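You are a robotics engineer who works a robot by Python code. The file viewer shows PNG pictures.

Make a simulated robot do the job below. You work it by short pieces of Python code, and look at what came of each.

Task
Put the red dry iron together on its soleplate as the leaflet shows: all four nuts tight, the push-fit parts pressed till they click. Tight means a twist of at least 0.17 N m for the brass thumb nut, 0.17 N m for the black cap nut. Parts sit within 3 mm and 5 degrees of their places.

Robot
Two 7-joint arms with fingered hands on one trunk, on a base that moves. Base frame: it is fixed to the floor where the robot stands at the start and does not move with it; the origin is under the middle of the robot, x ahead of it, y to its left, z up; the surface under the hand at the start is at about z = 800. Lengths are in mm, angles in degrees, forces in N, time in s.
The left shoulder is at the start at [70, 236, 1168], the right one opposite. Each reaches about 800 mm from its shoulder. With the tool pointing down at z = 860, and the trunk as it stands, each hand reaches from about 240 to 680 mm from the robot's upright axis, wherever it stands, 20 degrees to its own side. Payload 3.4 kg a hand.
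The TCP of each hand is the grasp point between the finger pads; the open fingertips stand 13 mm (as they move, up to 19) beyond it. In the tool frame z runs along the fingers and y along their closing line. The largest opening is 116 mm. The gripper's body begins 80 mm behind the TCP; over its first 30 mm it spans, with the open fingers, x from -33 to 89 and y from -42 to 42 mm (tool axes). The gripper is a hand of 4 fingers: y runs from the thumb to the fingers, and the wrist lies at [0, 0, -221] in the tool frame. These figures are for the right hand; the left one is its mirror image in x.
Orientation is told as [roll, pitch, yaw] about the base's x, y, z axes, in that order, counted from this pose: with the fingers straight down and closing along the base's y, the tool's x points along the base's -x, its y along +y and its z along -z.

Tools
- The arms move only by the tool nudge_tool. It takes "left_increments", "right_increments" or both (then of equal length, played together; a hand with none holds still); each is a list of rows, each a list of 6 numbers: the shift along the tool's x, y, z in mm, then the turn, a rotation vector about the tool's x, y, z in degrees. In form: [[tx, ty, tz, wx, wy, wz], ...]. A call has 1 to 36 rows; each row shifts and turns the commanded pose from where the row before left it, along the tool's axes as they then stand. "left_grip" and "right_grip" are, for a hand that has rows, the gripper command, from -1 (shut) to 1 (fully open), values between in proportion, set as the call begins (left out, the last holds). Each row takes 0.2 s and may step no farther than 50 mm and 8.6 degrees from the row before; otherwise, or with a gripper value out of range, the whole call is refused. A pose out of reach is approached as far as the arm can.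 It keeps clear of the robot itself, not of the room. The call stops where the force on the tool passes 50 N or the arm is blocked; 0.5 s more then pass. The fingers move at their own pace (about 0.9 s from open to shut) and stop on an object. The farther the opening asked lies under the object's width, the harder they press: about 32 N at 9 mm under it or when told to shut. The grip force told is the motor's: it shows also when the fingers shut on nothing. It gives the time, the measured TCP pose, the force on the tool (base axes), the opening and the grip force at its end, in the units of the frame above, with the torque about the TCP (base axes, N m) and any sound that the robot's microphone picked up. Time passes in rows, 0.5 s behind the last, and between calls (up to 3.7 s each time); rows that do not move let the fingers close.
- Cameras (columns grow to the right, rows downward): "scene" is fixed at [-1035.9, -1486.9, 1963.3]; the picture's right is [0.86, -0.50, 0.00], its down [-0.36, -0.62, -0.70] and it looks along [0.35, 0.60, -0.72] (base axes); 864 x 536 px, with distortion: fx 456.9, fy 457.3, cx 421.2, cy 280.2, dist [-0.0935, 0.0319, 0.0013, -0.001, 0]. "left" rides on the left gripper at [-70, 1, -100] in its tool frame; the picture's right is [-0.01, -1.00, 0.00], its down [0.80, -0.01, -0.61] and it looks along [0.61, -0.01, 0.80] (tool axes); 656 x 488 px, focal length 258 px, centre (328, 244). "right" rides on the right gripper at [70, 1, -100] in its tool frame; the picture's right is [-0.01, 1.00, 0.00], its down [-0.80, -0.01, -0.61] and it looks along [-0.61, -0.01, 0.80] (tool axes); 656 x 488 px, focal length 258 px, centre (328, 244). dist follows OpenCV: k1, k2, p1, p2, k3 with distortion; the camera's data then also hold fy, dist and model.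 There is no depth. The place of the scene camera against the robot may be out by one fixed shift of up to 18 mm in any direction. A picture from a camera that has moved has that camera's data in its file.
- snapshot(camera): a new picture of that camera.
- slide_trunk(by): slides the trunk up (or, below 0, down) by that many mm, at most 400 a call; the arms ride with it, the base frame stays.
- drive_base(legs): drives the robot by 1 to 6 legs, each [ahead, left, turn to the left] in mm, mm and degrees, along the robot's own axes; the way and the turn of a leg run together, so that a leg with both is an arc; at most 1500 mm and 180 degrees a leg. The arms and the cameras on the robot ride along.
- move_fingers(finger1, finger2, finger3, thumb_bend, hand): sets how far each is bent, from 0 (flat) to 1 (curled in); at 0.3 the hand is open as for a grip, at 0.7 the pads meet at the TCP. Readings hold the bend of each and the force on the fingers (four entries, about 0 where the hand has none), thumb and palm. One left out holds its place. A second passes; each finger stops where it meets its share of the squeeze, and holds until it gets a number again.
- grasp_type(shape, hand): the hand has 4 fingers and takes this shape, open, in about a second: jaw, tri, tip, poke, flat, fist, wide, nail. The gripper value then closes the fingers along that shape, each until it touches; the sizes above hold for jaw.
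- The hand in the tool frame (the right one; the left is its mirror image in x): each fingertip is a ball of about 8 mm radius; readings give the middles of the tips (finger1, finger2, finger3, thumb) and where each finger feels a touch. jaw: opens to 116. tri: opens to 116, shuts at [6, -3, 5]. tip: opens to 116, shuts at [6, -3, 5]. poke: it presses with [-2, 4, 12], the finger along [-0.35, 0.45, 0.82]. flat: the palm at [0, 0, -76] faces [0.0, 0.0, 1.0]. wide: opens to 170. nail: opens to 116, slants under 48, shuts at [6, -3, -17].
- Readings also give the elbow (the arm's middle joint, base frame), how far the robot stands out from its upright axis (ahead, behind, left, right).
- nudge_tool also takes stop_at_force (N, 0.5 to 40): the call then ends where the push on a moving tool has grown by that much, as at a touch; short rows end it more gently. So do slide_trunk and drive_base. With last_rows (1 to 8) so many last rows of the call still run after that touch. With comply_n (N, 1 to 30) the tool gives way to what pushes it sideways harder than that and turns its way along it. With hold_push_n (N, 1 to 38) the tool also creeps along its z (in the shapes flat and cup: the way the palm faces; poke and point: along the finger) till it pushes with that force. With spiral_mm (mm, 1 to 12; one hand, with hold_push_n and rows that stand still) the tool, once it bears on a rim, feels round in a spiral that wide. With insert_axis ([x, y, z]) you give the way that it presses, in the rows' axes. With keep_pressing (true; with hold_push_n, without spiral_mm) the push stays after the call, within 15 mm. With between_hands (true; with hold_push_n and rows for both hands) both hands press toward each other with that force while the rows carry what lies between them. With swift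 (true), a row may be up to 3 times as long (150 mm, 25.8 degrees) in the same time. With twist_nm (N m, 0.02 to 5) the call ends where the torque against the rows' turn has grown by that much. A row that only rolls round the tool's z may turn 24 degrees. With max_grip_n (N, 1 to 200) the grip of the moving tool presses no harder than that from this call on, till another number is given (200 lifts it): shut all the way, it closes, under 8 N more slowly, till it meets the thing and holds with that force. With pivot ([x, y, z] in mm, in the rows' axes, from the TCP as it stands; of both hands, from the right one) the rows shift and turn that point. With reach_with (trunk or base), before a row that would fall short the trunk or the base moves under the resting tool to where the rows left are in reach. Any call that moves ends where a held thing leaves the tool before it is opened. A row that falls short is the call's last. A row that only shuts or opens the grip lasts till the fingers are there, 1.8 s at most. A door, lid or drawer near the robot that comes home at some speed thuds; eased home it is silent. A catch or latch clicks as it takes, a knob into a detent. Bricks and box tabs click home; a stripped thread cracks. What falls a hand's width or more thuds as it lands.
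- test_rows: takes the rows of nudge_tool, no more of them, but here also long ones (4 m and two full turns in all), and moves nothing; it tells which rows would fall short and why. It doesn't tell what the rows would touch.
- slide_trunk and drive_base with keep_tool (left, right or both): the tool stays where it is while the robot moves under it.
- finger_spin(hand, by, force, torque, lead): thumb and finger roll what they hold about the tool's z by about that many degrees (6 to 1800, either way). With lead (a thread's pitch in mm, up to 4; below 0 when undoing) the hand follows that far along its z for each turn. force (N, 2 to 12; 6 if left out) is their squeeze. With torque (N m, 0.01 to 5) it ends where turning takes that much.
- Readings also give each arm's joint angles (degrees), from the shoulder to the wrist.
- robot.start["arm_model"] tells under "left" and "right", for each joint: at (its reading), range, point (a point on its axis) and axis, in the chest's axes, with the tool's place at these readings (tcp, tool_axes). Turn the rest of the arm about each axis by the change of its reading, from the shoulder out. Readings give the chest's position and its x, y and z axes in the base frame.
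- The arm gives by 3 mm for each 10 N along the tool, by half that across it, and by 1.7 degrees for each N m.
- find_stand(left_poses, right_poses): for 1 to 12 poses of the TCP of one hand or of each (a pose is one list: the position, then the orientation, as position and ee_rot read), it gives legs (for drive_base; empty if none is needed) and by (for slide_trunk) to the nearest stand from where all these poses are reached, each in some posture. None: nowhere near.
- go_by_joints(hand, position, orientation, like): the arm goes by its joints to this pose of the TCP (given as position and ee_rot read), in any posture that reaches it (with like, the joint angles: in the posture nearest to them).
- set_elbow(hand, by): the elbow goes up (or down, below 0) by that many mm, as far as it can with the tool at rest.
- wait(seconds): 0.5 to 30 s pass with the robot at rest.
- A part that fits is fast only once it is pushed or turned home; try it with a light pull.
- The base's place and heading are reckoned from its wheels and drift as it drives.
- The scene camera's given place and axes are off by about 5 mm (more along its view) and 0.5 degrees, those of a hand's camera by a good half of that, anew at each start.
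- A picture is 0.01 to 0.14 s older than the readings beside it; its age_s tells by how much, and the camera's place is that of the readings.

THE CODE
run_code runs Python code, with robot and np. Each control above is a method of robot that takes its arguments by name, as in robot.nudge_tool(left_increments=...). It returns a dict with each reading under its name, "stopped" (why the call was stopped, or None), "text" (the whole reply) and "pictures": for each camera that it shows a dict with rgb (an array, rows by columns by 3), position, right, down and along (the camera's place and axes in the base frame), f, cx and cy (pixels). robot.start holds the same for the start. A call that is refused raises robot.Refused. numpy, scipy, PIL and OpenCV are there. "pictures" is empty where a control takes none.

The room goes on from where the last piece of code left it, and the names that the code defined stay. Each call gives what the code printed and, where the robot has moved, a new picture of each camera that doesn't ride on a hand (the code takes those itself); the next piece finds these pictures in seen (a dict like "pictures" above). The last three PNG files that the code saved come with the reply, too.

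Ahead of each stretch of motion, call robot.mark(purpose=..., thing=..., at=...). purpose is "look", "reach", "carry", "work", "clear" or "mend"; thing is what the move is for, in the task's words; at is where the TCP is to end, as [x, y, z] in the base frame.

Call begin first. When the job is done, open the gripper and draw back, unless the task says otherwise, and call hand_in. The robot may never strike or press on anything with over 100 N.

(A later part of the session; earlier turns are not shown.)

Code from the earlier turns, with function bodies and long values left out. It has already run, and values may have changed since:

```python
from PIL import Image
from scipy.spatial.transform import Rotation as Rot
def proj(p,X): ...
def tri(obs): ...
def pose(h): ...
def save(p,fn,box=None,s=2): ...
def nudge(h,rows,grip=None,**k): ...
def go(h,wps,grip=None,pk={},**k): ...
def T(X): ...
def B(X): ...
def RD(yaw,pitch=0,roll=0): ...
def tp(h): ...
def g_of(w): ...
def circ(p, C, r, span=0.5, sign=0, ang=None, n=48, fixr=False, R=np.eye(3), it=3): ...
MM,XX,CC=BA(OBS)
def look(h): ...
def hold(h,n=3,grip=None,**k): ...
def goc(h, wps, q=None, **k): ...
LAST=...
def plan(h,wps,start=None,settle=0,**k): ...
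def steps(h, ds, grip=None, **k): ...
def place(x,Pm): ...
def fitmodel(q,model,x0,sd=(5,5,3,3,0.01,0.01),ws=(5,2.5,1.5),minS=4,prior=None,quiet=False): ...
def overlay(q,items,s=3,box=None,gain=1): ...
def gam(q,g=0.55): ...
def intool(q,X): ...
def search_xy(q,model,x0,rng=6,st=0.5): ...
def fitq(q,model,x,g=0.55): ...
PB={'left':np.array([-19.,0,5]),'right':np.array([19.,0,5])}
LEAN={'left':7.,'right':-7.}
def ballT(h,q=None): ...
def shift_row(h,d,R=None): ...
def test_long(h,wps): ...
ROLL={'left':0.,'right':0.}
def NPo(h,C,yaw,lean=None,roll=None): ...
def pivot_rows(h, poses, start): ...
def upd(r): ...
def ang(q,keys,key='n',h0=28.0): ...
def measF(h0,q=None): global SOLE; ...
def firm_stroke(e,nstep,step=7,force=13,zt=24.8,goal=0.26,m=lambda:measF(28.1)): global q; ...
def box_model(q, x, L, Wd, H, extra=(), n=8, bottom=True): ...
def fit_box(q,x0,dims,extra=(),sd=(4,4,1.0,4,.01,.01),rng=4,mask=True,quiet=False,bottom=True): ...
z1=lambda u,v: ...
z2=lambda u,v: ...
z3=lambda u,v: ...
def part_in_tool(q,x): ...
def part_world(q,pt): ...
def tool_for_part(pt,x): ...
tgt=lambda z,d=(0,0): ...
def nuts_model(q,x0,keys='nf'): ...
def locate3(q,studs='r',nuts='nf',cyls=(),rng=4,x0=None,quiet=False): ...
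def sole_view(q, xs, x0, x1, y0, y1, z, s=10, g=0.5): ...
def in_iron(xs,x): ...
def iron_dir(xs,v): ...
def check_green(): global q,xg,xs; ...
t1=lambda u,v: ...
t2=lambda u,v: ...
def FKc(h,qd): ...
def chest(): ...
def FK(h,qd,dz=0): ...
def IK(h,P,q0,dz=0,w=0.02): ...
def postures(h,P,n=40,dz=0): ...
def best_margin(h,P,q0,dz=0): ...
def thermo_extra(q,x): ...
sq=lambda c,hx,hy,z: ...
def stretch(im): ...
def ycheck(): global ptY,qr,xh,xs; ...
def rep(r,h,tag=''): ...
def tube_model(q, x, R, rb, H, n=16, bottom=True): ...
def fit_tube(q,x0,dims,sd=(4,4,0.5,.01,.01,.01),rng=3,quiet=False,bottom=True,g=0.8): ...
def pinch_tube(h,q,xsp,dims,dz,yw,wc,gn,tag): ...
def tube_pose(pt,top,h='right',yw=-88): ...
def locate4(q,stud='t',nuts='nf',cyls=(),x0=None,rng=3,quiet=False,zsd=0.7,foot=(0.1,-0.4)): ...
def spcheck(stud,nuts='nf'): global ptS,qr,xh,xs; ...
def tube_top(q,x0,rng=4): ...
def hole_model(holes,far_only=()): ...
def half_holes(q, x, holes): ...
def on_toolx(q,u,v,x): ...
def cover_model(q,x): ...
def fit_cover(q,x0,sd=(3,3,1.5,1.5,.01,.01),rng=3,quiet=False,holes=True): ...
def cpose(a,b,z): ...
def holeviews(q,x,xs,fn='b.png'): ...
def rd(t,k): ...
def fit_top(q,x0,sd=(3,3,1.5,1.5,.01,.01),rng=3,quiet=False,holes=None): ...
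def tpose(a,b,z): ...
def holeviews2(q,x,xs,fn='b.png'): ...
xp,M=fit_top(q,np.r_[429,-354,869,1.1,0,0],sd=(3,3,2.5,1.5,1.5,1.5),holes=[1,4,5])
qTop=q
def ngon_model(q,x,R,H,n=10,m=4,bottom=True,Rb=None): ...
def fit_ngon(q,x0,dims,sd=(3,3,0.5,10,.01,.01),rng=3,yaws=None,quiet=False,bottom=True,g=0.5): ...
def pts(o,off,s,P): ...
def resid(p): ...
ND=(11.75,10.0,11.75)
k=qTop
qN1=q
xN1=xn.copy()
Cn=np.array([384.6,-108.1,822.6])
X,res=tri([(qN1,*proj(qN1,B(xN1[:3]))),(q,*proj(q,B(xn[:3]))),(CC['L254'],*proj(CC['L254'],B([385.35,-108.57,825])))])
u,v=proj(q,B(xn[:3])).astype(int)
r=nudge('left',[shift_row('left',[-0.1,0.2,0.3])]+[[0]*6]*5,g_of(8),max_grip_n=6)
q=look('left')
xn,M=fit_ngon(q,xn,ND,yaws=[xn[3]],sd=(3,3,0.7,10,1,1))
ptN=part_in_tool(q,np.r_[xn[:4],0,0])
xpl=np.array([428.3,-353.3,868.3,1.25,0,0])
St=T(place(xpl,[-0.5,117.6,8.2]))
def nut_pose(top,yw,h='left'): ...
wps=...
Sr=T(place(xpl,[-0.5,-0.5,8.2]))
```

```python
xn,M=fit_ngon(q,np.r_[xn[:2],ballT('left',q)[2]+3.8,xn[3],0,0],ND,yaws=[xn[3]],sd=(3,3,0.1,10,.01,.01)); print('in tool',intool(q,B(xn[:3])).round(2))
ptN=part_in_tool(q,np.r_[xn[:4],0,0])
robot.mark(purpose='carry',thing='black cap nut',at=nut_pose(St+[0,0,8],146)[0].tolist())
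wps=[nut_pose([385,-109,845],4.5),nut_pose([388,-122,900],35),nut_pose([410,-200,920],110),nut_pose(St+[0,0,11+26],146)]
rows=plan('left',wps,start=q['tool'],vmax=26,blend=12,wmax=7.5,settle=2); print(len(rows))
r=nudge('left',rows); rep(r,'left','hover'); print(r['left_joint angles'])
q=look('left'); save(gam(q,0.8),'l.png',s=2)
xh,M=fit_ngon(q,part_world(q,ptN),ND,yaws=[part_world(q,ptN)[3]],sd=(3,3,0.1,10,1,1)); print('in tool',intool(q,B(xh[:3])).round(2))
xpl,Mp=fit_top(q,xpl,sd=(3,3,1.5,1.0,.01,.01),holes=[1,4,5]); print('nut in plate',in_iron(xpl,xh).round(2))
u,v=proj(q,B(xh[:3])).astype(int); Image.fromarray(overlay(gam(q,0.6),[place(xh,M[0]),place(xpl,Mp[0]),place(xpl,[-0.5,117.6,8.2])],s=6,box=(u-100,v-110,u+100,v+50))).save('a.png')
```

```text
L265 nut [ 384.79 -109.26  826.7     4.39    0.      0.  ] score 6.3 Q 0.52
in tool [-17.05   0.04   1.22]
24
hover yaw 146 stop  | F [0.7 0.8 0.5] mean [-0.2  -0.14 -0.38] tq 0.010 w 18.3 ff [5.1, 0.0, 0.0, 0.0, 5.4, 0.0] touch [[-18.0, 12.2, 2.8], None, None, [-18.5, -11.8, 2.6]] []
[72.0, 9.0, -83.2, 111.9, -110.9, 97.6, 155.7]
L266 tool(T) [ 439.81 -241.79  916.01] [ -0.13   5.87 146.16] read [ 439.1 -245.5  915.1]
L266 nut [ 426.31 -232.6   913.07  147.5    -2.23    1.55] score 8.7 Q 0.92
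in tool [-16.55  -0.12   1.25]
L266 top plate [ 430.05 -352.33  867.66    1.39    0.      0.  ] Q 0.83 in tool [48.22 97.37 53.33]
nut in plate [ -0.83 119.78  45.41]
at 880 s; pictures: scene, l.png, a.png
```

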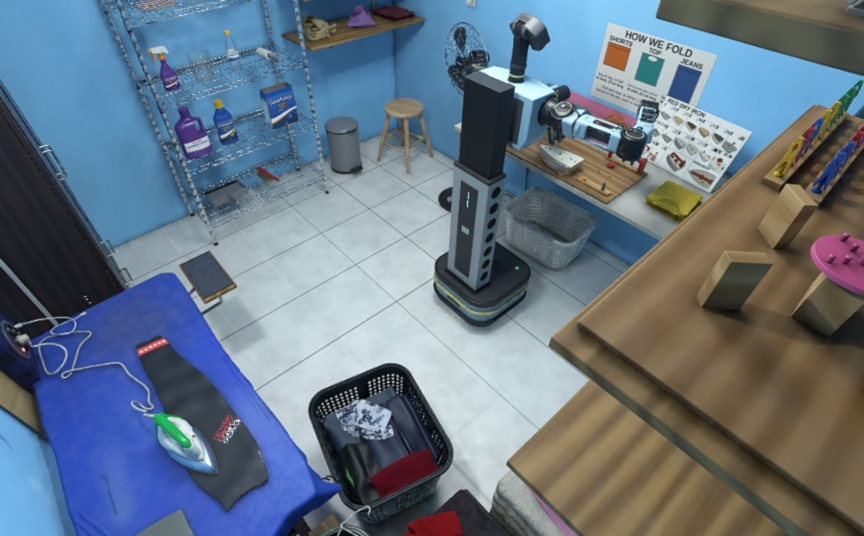

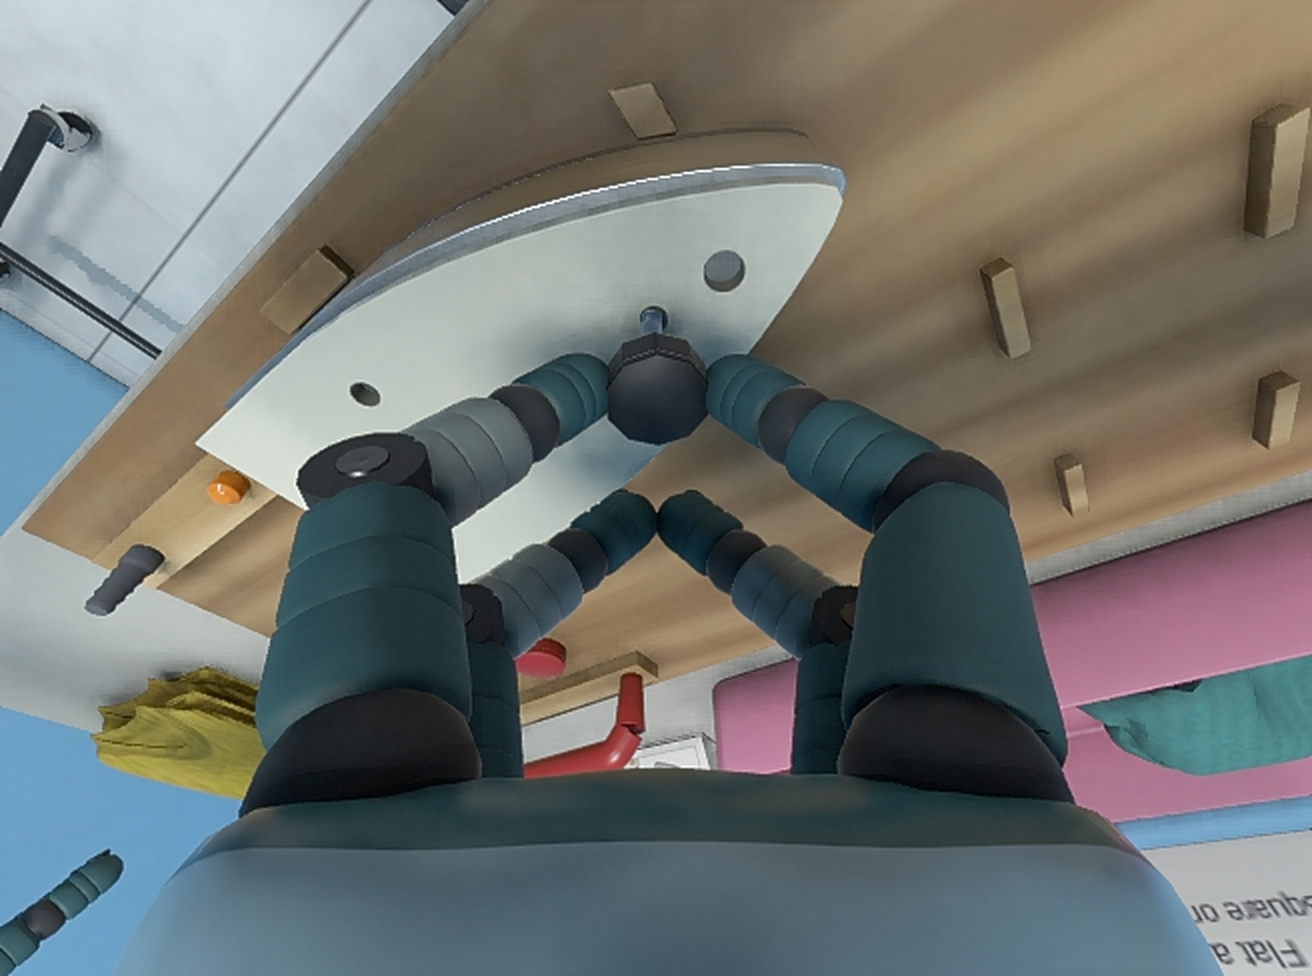

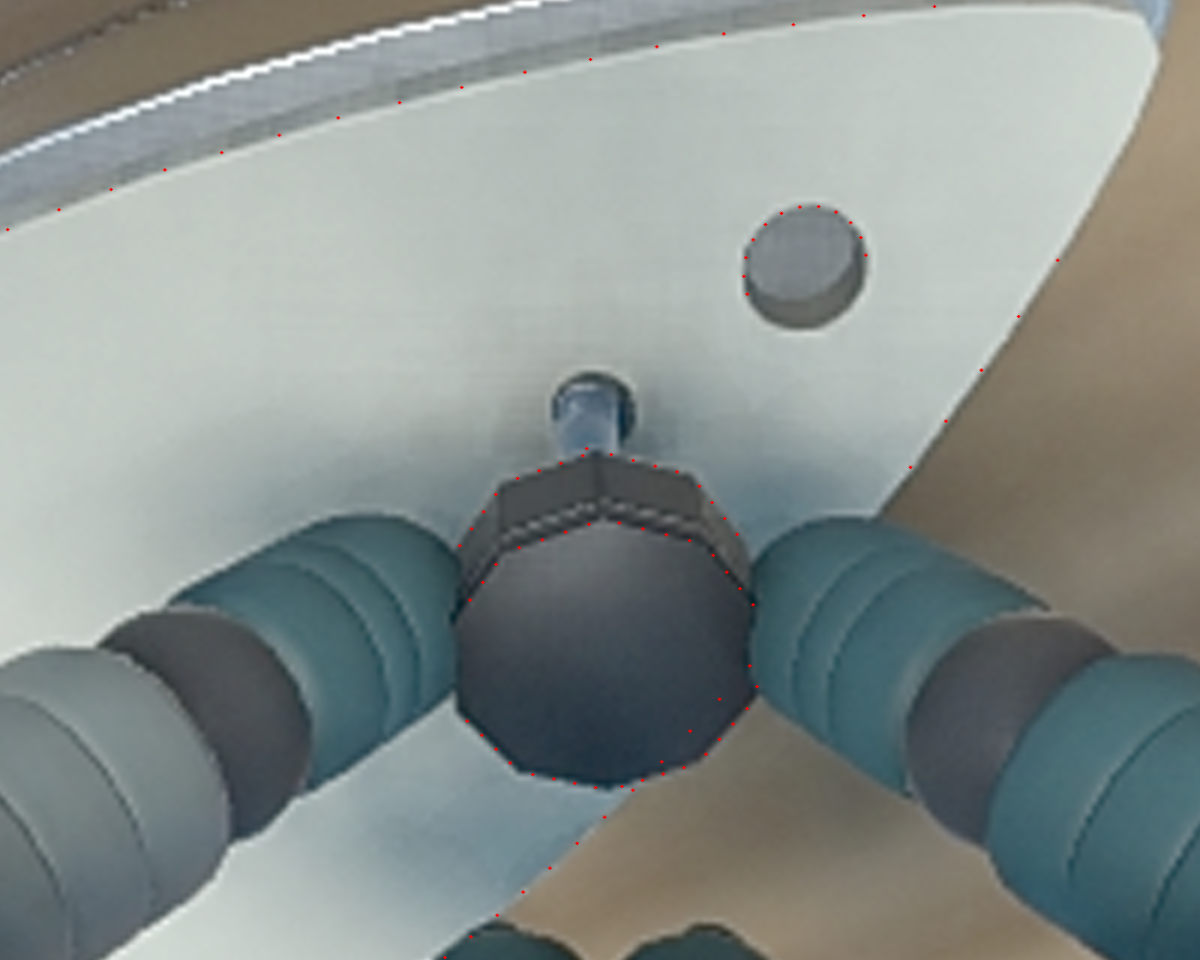

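```python
def nut_held(q,sdz=1.0,sdt=1.0,quiet=False):
    x0=part_world(q,ptN); x0[4:]=0
    M=ngon_model(q,x0,*ND[:2],m=6,Rb=ND[2]); t,R=q['tool']; loc=(place(x0,M[0])-t)@R; ok=(np.abs(loc[:,1])<9.5)|(M[0][:,2]>-1); M=(M[0][ok],M[1][ok]); G=gam(q,0.5)
    x=search_xy(G,M,x0,2,0.4); x=fitmodel(G,M,x,sd=(3,3,sdz,6,sdt,sdt),ws=(2,1.5,1.2),prior=np.r_[x[:2],x0[2:]],minS=1.5,quiet=True)
    if not quiet: print(q['name'],'held nut',x.round(2),'Q %.2f'%fitq(q,M,x),'in tool',intool(q,B(x[:3])).round(2))
    return x,M
xh,M=nut_held(q,2,0.01); xh2,_=nut_held(q,2,3)
u,v=proj(q,B(xh[:3])).astype(int); Image.fromarray(overlay(gam(q,0.5),[place(xh,M[0])],s=14,box=(u-36,v-40,u+36,v+28))).save('a.png')
print(in_iron(xpl,xh).round(2))
```

```text
L266 held nut [ 426.37 -232.88  912.78  149.1    -0.      0.  ] Q 0.84 in tool [-16.37   0.09   1.57]
L266 held nut [ 426.38 -232.65  912.96  147.15   -2.52    1.83] Q 0.86 in tool [-16.47  -0.11   1.38]
[ -0.78 119.5   45.11]
at 880 s; pictures: a.png
```

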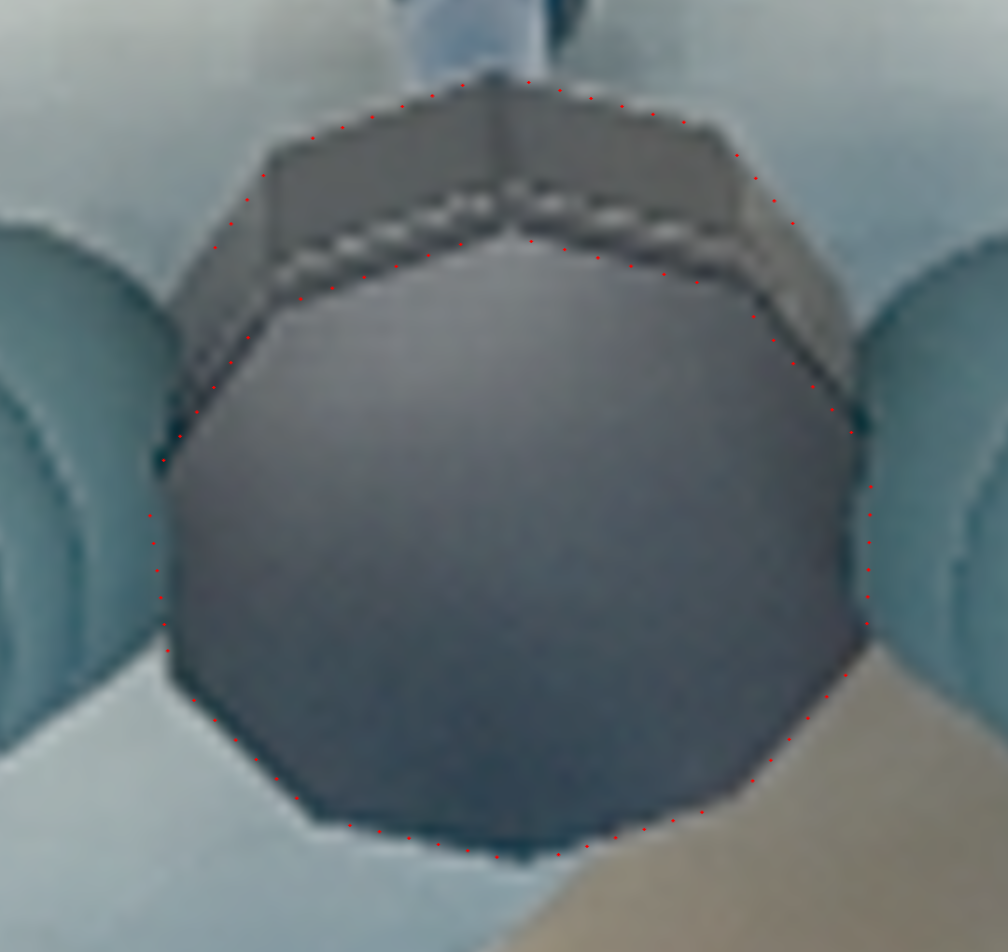

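```python
xh=xh2.copy(); ptN=part_in_tool(q,xh); ywN=xh[3]
STP={'t':np.array([-0.5,117.6,0]),'r':np.array([-0.55,-0.5,0])}
def nut_check(key,show=True,holes=[1,4,5]):
    global q,xh,xpl
    q=look('left'); x0=part_world(q,ptN)
    M=ngon_model(q,x0,*ND[:2],m=6,Rb=ND[2]); t,R=q['tool']; loc=(place(x0,M[0])-t)@R; ok=(np.abs(loc[:,1])<9.5)|(M[0][:,2]>-1); M=(M[0][ok],M[1][ok]); G=gam(q,0.5)
    x=search_xy(G,M,x0,2,0.4); xh=fitmodel(G,M,x,sd=(3,3,0.7,6,1.5,1.5),ws=(2,1.5,1.2),prior=np.r_[x[:2],x0[2:]],minS=1.5,quiet=True)
    xpl,Mp=fit_top(q,xpl,sd=(3,3,1.2,0.7,.01,.01),holes=holes,quiet=True,rng=4)
    top=in_iron(xpl,xh); bot=in_iron(xpl,T(place(xh,[0,0,-10.]))); print('nut',xh.round(2),'Q %.2f'%fitq(q,M,xh),'in tool',intool(q,B(xh[:3])).round(2),'| plate',xpl[:4].round(2),'| top',(top-STP[key]).round(2),'bottom',(bot-STP[key]).round(2))
    u,v=proj(q,B(xh[:3])).astype(int); Image.fromarray(overlay(gam(q,0.6),[place(xh,M[0]),place(xpl,Mp[0])],s=6,box=(u-100,v-100,u+100,v+45))).save('a.png')
    return top-STP[key],bot-STP[key]
tg=tool_for_part(ptN,np.r_[T(place(xpl,STP['t']+[0,0,8.2+11+2])),ywN,0,0])
r=goc('left',[tg],q,pk=dict(vmax=9,settle=2)); rep(r,'left'); top,bot=nut_check('t')
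```

```text
yaw 146 stop  | F [-0.2  0.4  1.5] mean [0.18 0.31 0.86] tq -0.026 w 17.2 ff [5.2, 0.0, 0.0, 0.0, 5.6, 0.0] touch [[-18.2, 11.8, 4.6], None, None, [-18.7, -11.4, 3.0]] []
L267 tool(T) [ 439.37 -247.53  892.14] [ -3.1    5.82 145.77] read [ 439.3 -248.3  891.9]
nut [ 425.58 -238.95  889.09  147.58    1.87   -1.39] Q 0.85 in tool [-16.45   0.73   1.35] | plate [ 429.33 -354.22  867.7     1.23] | top [-0.78 -2.27 21.39] bottom [-0.53 -1.95 11.39]
at 881 s; pictures: scene, a.png
```

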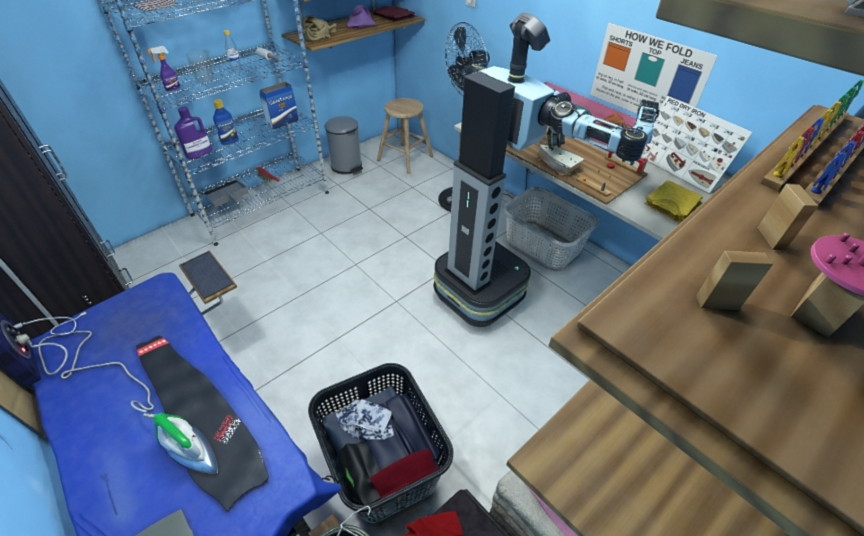

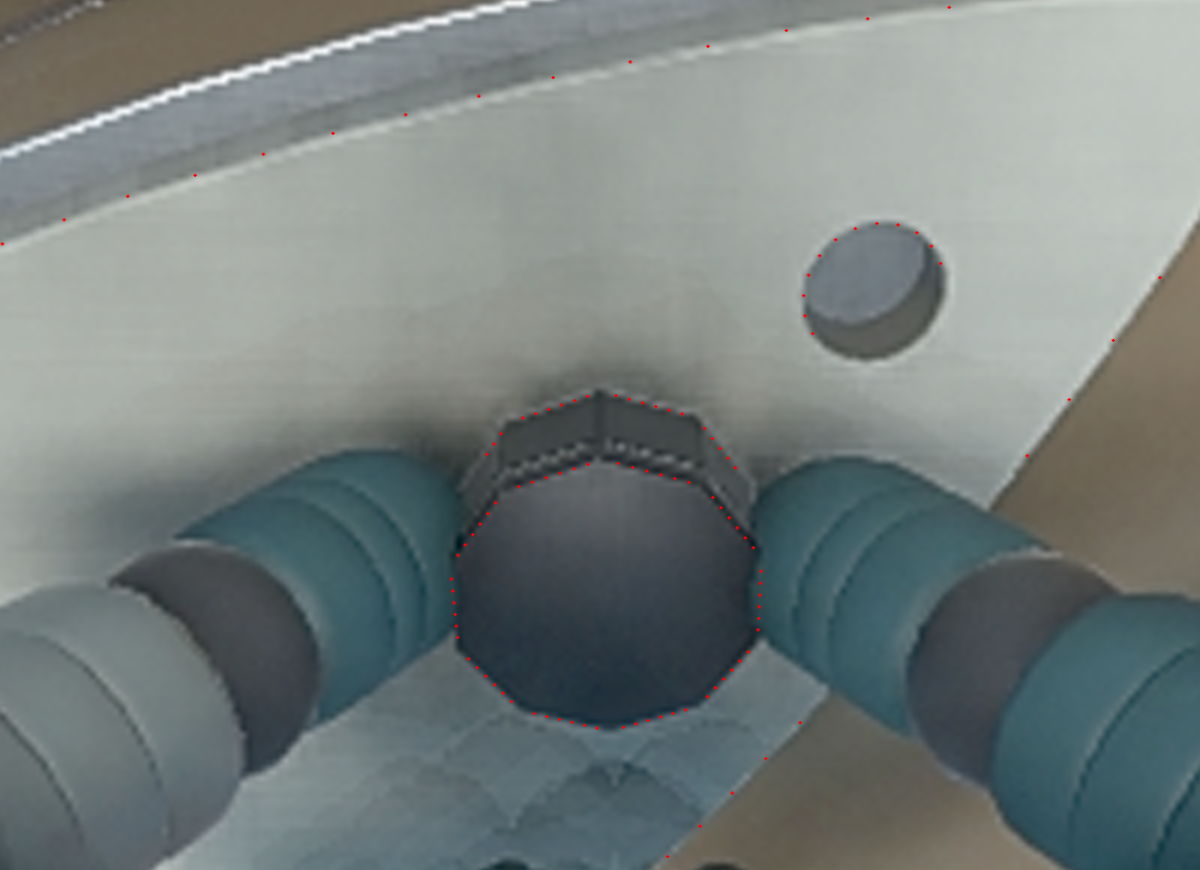

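```python
ptN=part_in_tool(q,xh); ywN=xh[3]
tg=tool_for_part(ptN,np.r_[T(place(xpl,STP['t']+[0,0,23.2])),ywN,0.5,-0.4])
t,R=q['tool']
r=goc('left',[(t+[0,0,1.8],R),tg],q,pk=dict(vmax=2,blend=0.3,settle=3,nmin=3)); rep(r,'left'); top,bot=nut_check('t')
```

```text
yaw 146 stop  | F [ 0.7 -0.8 -0.2] mean [ 0.04  0.24 -0.15] tq -0.016 w 18.2 ff [5.4, 0.0, 0.1, 0.0, 5.6, 0.0] touch [[-18.2, 12.5, 2.6], None, None, [-19.5, -12.5, 2.9]] []
L268 tool(T) [ 439.94 -244.86  894.23] [ -1.62   5.76 146.05] read [ 441.1 -246.   893.9]
nut [ 426.4  -235.91  891.18  147.73   -0.21    0.14] Q 0.82 in tool [-16.46   0.18   1.4 ] | plate [ 428.49 -353.2   868.19    1.29] | top [ 1.04 -0.29 22.99] bottom [ 1.02 -0.33 12.99]
at 883 s; pictures: scene, a.png
```

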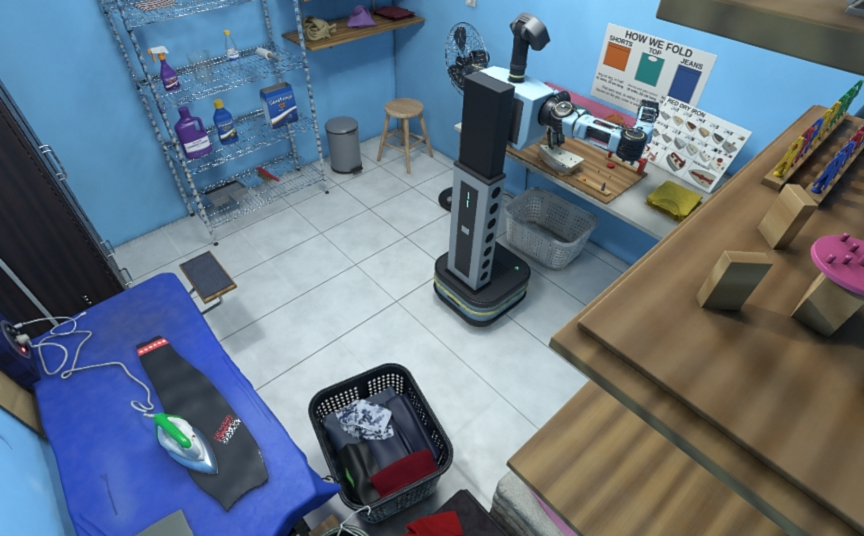

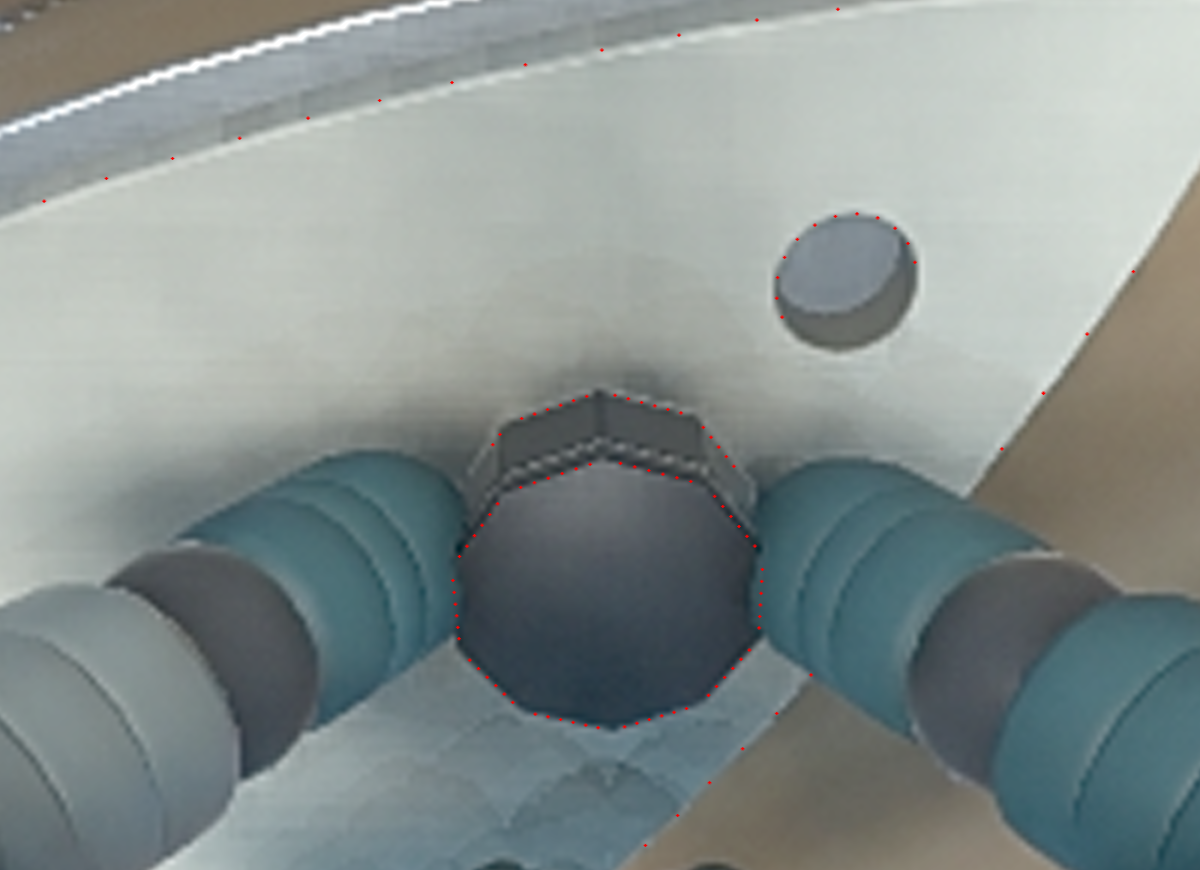

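```python
ptN=part_in_tool(q,xh)
def downax(h): return (pose(h)[1].T@np.array([0,0,-1.])).tolist()
r=steps('left',[[-0.9,0.3,0],[0,0,0]])
robot.mark(purpose='work',thing='black cap nut',at=(pose('left')[0]+[0,0,-9]).tolist())
r=nudge('left',[[0]*6]*8,hold_push_n=2,insert_axis=downax('left')); rep(r,'left','set on'); print(r['left_fingertips']); top,bot=nut_check('t')
```

```text
set on yaw 146 stop  | F [ 1.  -0.5  0.6] mean [0.09 0.05 0.11] tq -0.017 w 18.2 ff [5.3, 0.0, 0.0, 0.0, 5.9, 0.0] touch [[-18.3, 11.9, 2.9], None, None, [-19.0, -12.2, 3.4]] []
[[-19.2, 16.9, 4.6], [19.6, 7.5, 2.0], [19.0, -8.0, 1.6], [-19.2, -17.2, 3.9]]
L269 tool(T) [ 438.73 -245.97  889.69] [ -1.54   5.89 145.98] read [ 438.  -246.5  889.2]
nut [ 424.89 -236.66  887.31  147.74   -2.49   -2.64] Q 0.81 in tool [-16.84   0.04   0.66] | plate [ 429.08 -354.6   868.12    1.27] | top [-1.06  0.41 19.19] bottom [-0.61 -0.04  9.21]
at 885 s; pictures: scene, a.png
```

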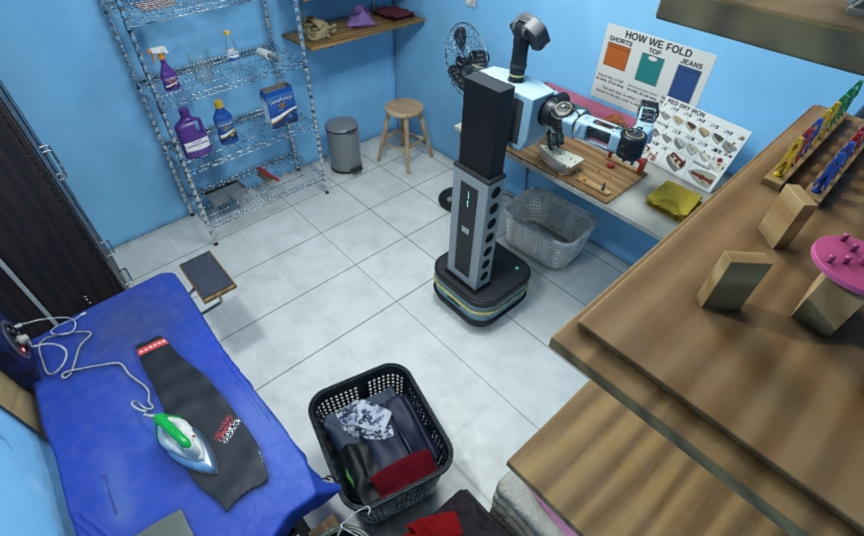

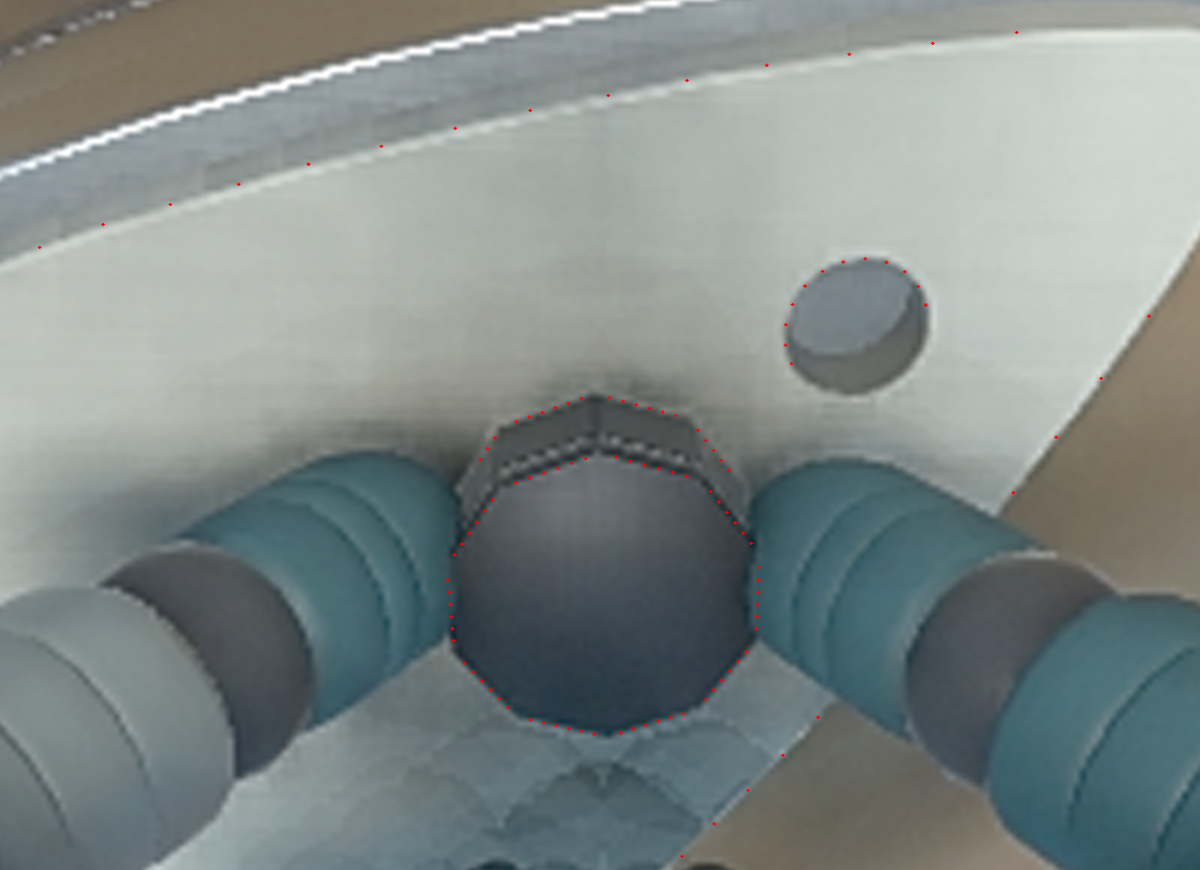

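```python
ptN=part_in_tool(q,xh)
def vturn(h,deg,dz=0,shift=(0,0),step=8.4,ease=True):
    # clockwise about the true vertical; shift (table axes) is spread over the first rows
    R=pose(h)[1]; u=R.T@np.array([0,0,1.]); n=int(np.ceil(abs(deg)/step)); w=np.ones(n)
    if ease and n>2: w=np.r_[0.5,np.ones(n-1),0.5]
    w/=w.sum(); rows=[]; sw=np.zeros(len(w)); m=min(3,len(w)); sw[:m]=1/m
    for a,s in zip(w,sw):
        d=R.T@(B([shift[0],shift[1],0])*s+[0,0,dz*a]); rv=-u*deg*a; rows.append([*d.tolist(),*rv.tolist()]); R=R@Rot.from_rotvec(rv,degrees=True).as_matrix()
    return rows
def npivot(): 
    u=pose('left')[1].T@np.array([0,0,1.]); return (ptN[0]-u*3.5).tolist()
r=steps('left',[[0.8,-0.35,0]])
r=nudge('left',[[0]*6]*3+vturn('left',90)+[[0]*6]*2,hold_push_n=2.5,insert_axis=downax('left'),pivot=npivot()); rep(r,'left','turn'); print(r['left_fingertips']); top,bot=nut_check('t')
```

```text
turn yaw 56 stop  | F [-0.4 -1.2  1.8] mean [-1.08 -0.16  2.25] tq -0.023 w 18.8 ff [5.7, 0.0, 0.0, 0.0, 5.8, 0.1] touch [[-17.8, 10.9, 3.9], None, None, [-19.2, -11.9, 1.1]] []
[[-19.0, 17.3, 4.4], [19.6, 7.5, 2.0], [19.0, -8.0, 1.6], [-19.2, -17.2, 3.9]]
L270 tool(T) [ 416.54 -250.03  884.96] [-1.5   5.72 55.9 ] read [ 415.9 -250.8  885.5]
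nut [ 426.13 -235.58  885.12   62.66   -1.13    0.5 ] Q 0.90 in tool [-17.23   0.11  -1.89] | plate [ 428.64 -353.86  867.57    1.27] | top [ 0.62  0.7  17.55] bottom [0.53 0.5  7.55]
at 890 s; pictures: scene, a.png
```

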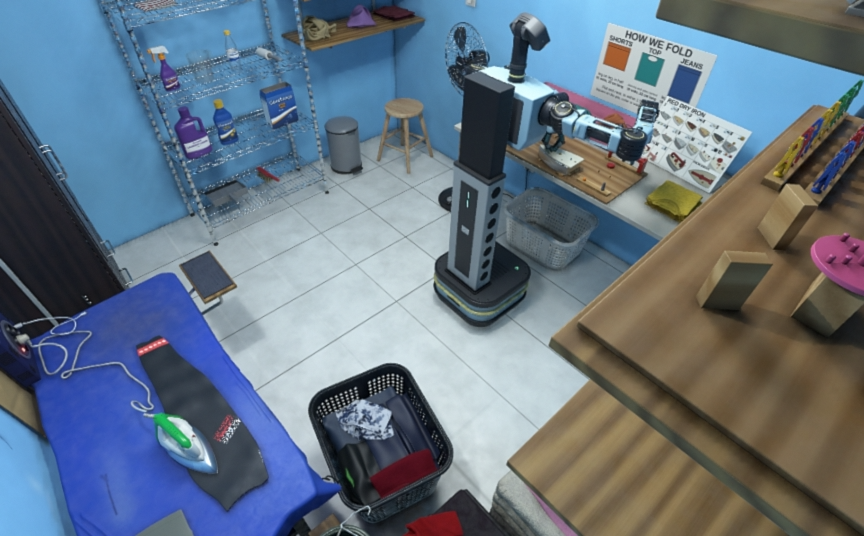

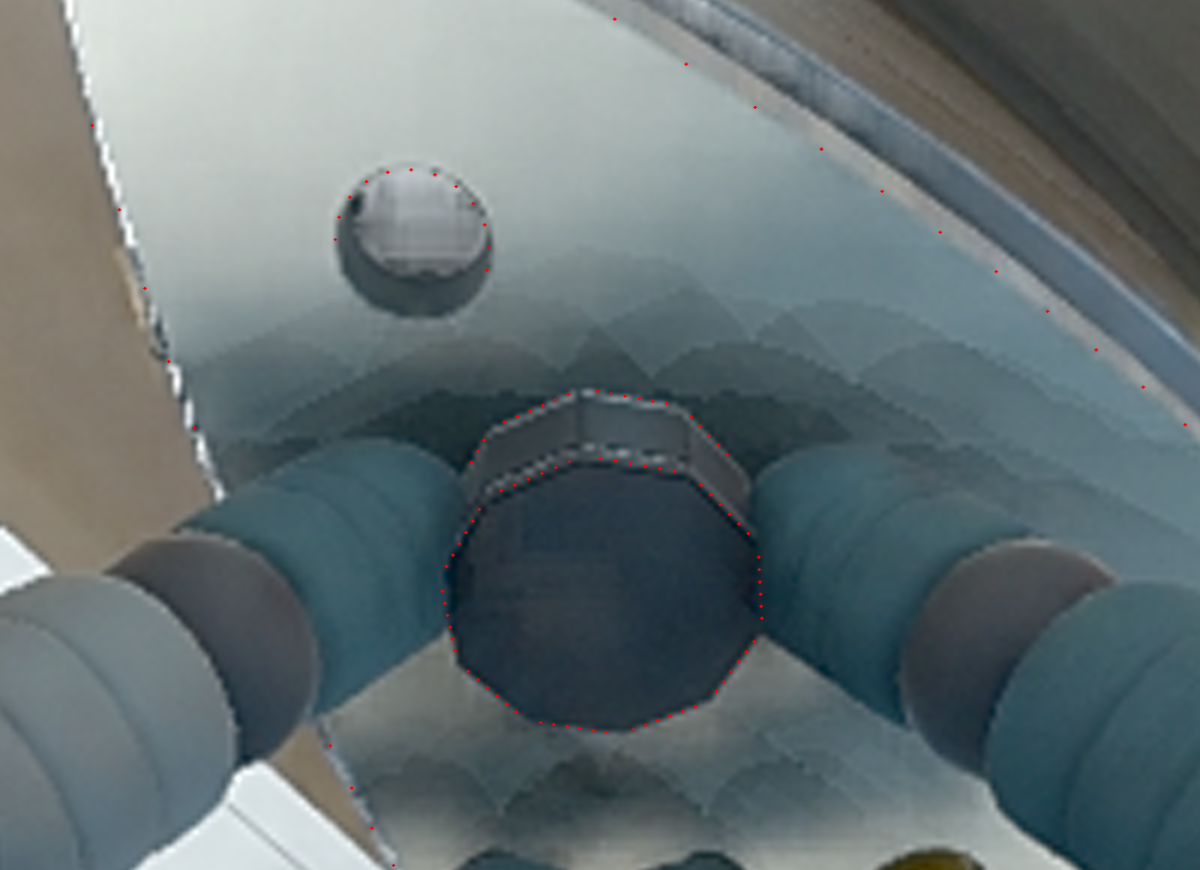

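```python
ptN=part_in_tool(q,xh)
r=nudge('left',vturn('left',108,shift=(-0.4,-0.1))+[[0]*6]*2,hold_push_n=1.3,insert_axis=downax('left'),pivot=npivot()); rep(r,'left','turn'); print(r['left_fingertips']); top,bot=nut_check('t'); print(r['left_joint angles'])
```

```text
turn yaw -52 stop  | F [ 1.6 -1.1  0.9] mean [ 2.68 -1.57  0.96] tq -0.002 w 19.0 ff [6.3, 0.0, 0.0, 0.0, 5.1, 0.0] touch [[-17.7, 10.3, 3.8], None, None, [-19.4, -11.8, 1.3]] []
[[-18.9, 16.3, 3.1], [19.6, 7.5, 2.0], [19.0, -8.0, 1.6], [-18.9, -17.5, 3.6]]
L271 tool(T) [ 414.42 -222.02  884.06] [ -1.64   5.56 -52.05] read [ 414.4 -222.3  885.1]
nut [ 425.58 -236.75  884.64  -42.52    0.99    0.53] Q 0.81 in tool [-18.33  -0.33  -2.36] | plate [ 427.84 -353.11  866.44    1.23] | top [ 0.74 -1.22 18.19] bottom [ 0.65 -1.04  8.19]
[82.3, 8.9, -95.8, 108.1, -94.4, 88.1, -42.4]
at 893 s; pictures: scene, a.png
```

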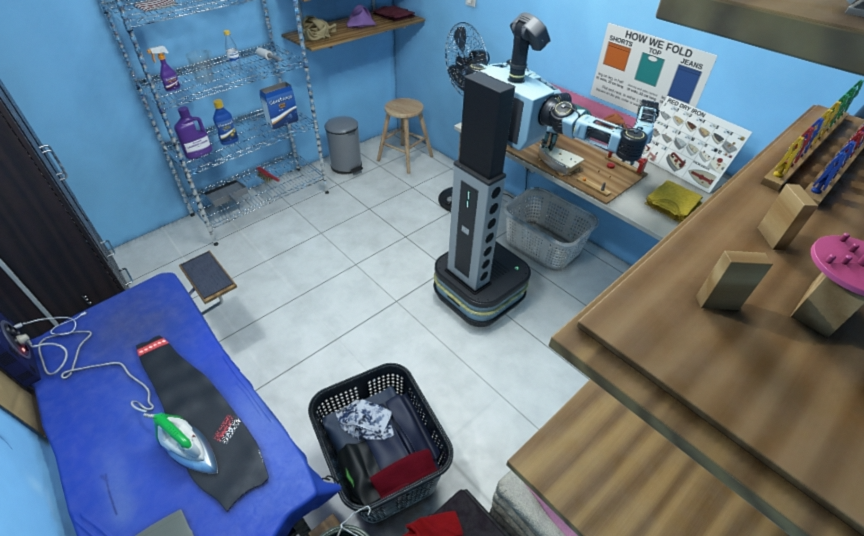

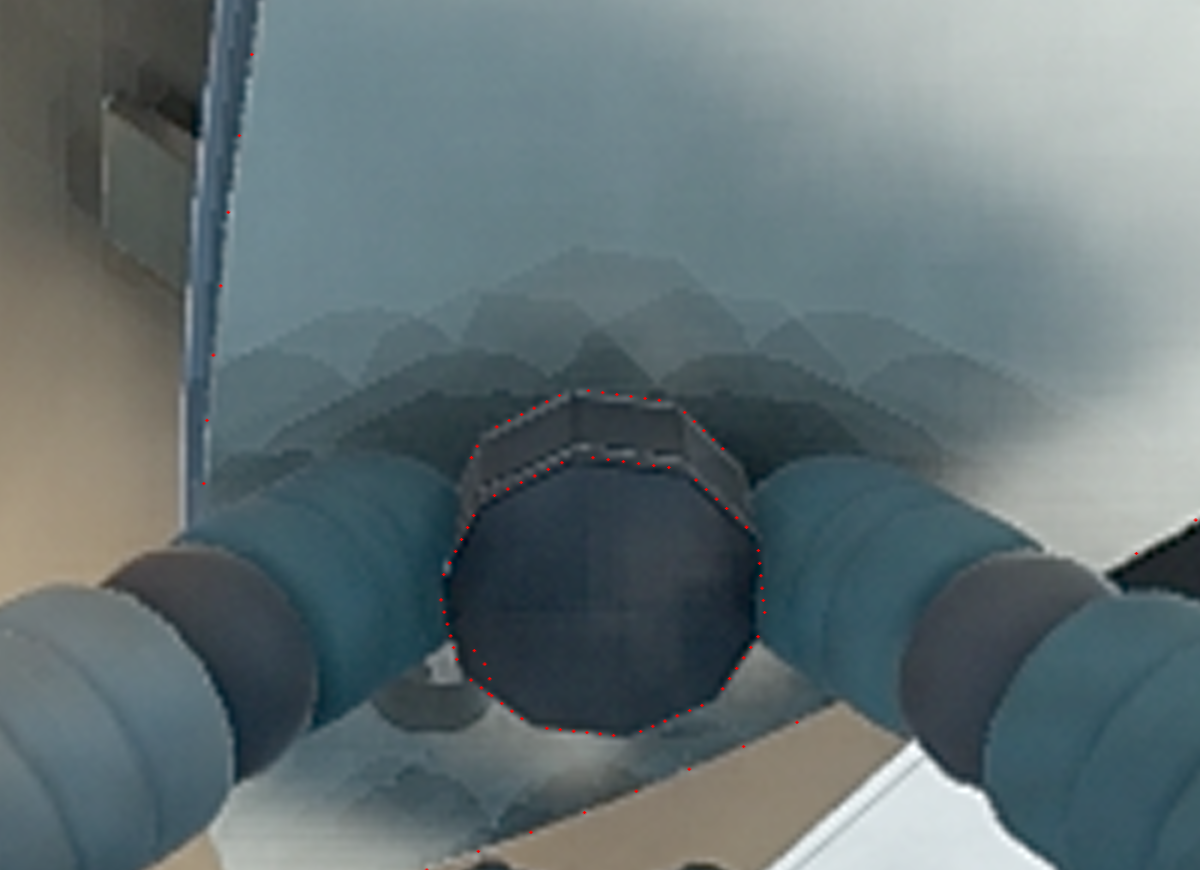

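```python
ptN=part_in_tool(q,xh)
r=nudge('left',vturn('left',108,shift=(0.8,-0.45))+[[0]*6]*2,hold_push_n=1.3,insert_axis=downax('left'),pivot=npivot()); rep(r,'left','turn'); print(r['left_fingertips']); top,bot=nut_check('t'); print(r['left_joint angles'])
```

```text
turn yaw -160 stop  | F [-3.4 -0.9  1.8] mean [-3.44 -0.76  0.81] tq 0.044 w 17.5 ff [5.6, 0.0, 0.1, 0.0, 5.9, 0.0] touch [[-17.9, 10.6, 4.1], None, None, [-17.6, -11.5, 2.9]] []
[[-18.9, 16.3, 3.1], [19.6, 7.5, 2.0], [19.0, -8.0, 1.6], [-18.9, -17.5, 3.6]]
L272 tool(T) [ 443.34 -230.5   884.55] [  -1.44    5.34 -160.48] read [ 443.8 -230.9  885. ]
nut [ 426.09 -235.72  884.16 -149.32    0.04    0.65] Q 0.90 in tool [-17.96  -0.87  -1.27] | plate [ 429.38 -353.17  867.62    1.41] | top [ 0.09 -0.1  16.54] bottom [-0.02 -0.09  6.54]
[88.5, 6.0, -100.8, 107.3, -98.7, 84.0, -148.1]
at 897 s; pictures: scene, a.png
```

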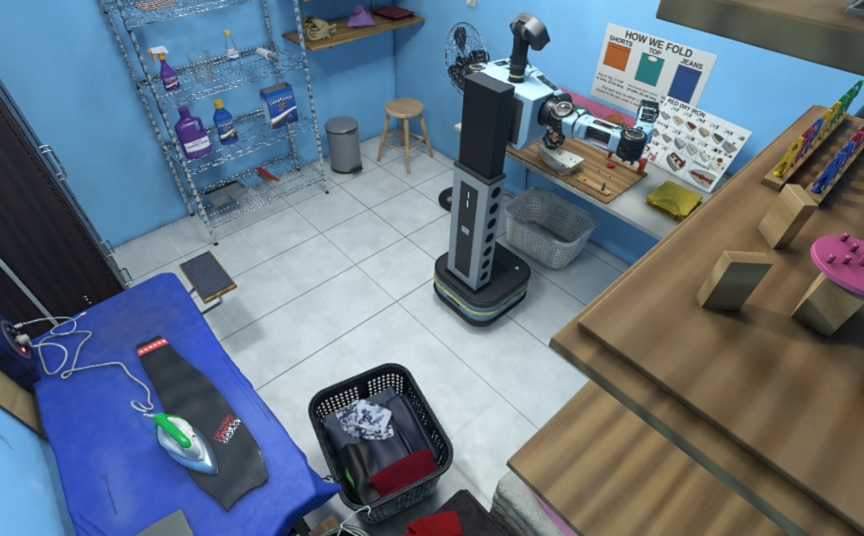

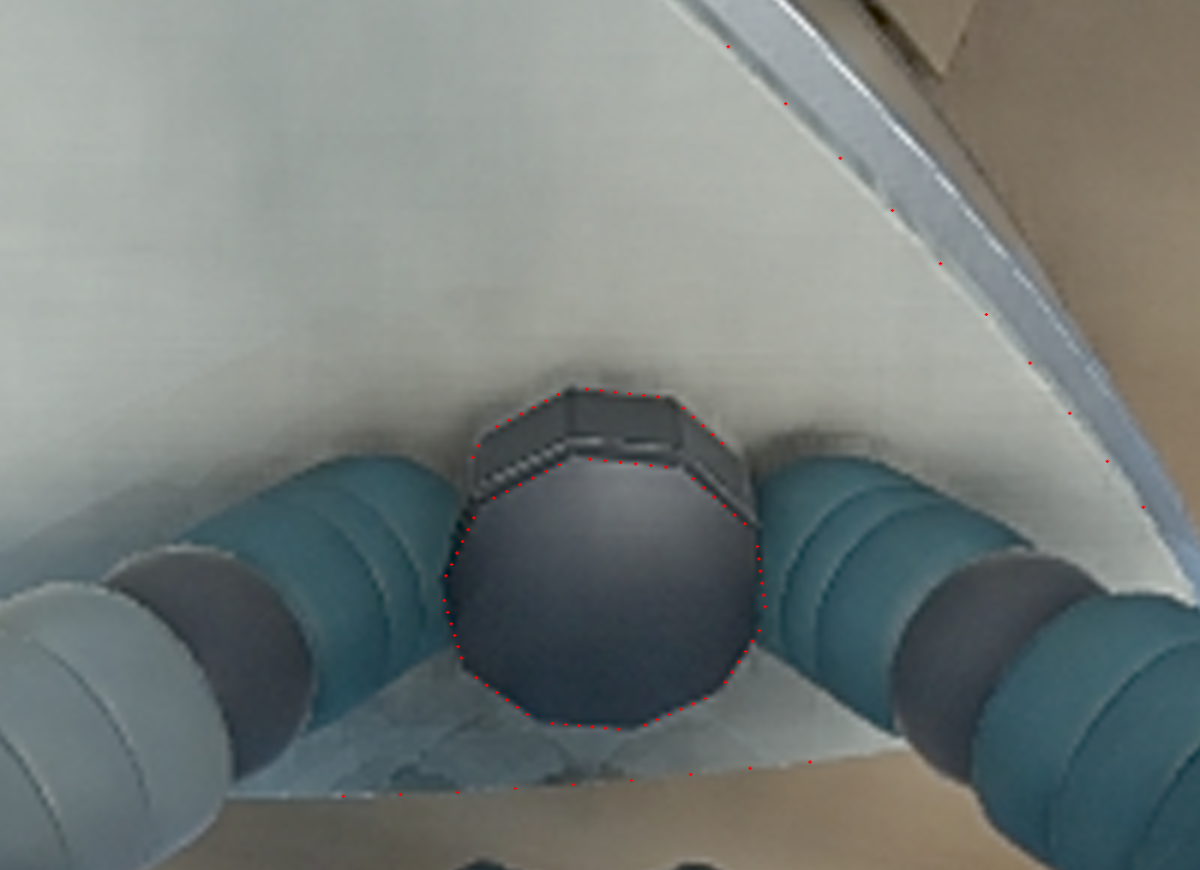

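```python
def nut_free(key,holes=[1,4,5],h0=None,prev=None):
    # fit the nut standing on its stud, and the plate
    global q,xh,xpl
    q=look('left'); xpl,Mp=fit_top(q,xpl,sd=(3,3,1.2,0.7,.01,.01),holes=holes,quiet=True,rng=4)
    x0=np.r_[T(place(xpl,STP[key]+[0,0,h0])),xh[3],0,0]
    xh,M=fit_ngon(q,x0,ND,sd=(3,3,0.7,8,.01,.01),rng=2,yaws=[xh[3]-9,xh[3],xh[3]+9,xh[3]+18],quiet=True)
    top=in_iron(xpl,xh)-STP[key]; e=xh[:3]-ballT('left',q)
    print('nut',xh[:4].round(2),'Q %.2f'%fitq(q,M,xh),'| plate',xpl[:4].round(2),'| top',top.round(2),'| nut-ball',e.round(2),'ball over plate %.1f'%(ballT('left',q)[2]-xpl[2]))
    u,v=proj(q,B(xh[:3])).astype(int); Image.fromarray(overlay(gam(q,0.6),[place(xh,M[0]),place(xpl,Mp[0])],s=6,box=(u-100,v-100,u+100,v+45))).save('a.png')
    return top,e
def swing_back(yw_to,C,w=32):
    h='left'; r=hold(h,1,g_of(w))
    t,R=pose(h); y0=tp(h)[1][2]; deg=(yw_to-y0)%360; n=min(35,int(np.ceil(deg/8.3))); wv=np.r_[0.5,np.ones(n-1),0.5]; s=np.cumsum(wv)/wv.sum()
    c0=ballT(h); e0=tp(h)[1]; poses=[]
    for a in s:
        b=min(1,a*4); poses.append(NPo(h,c0+(np.array(C)-c0)*b,y0+deg*a,e0[1]+(LEAN[h]-e0[1])*b,e0[0]*(1-b)))
    r=nudge(h,pivot_rows(h,poses,(t,R)),pivot=PB[h].tolist()); 
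    if r['stopped'] or max(r['left_finger forces'])>0.5: rep(r,h,'back')
    return r
cb=ballT('left'); dC=xh[:3]-ballT('left',q); C=np.r_[cb[:2]+dC[:2],cb[2]+1.2]
r=swing_back(135,C); print(r['left_joint angles']); top,e=nut_free('t',h0=16.5)
```

```text
[72.8, 9.3, -88.8, 109.9, -111.7, 90.9, 144.5]
L273 tool(T) [ 439.99 -247.2   883.69] [ -0.2    5.91 134.98] read [ 439.6 -249.4  884.2]
nut [ 426.36 -235.35  882.96 -149.36] Q 0.88 | plate [ 429.44 -352.89  866.97    1.36] | top [ 0.21 -0.03 15.99] | nut-ball [-0.64 -1.17  6.21] ball over plate 9.8
at 906 s; pictures: scene, a.png
```

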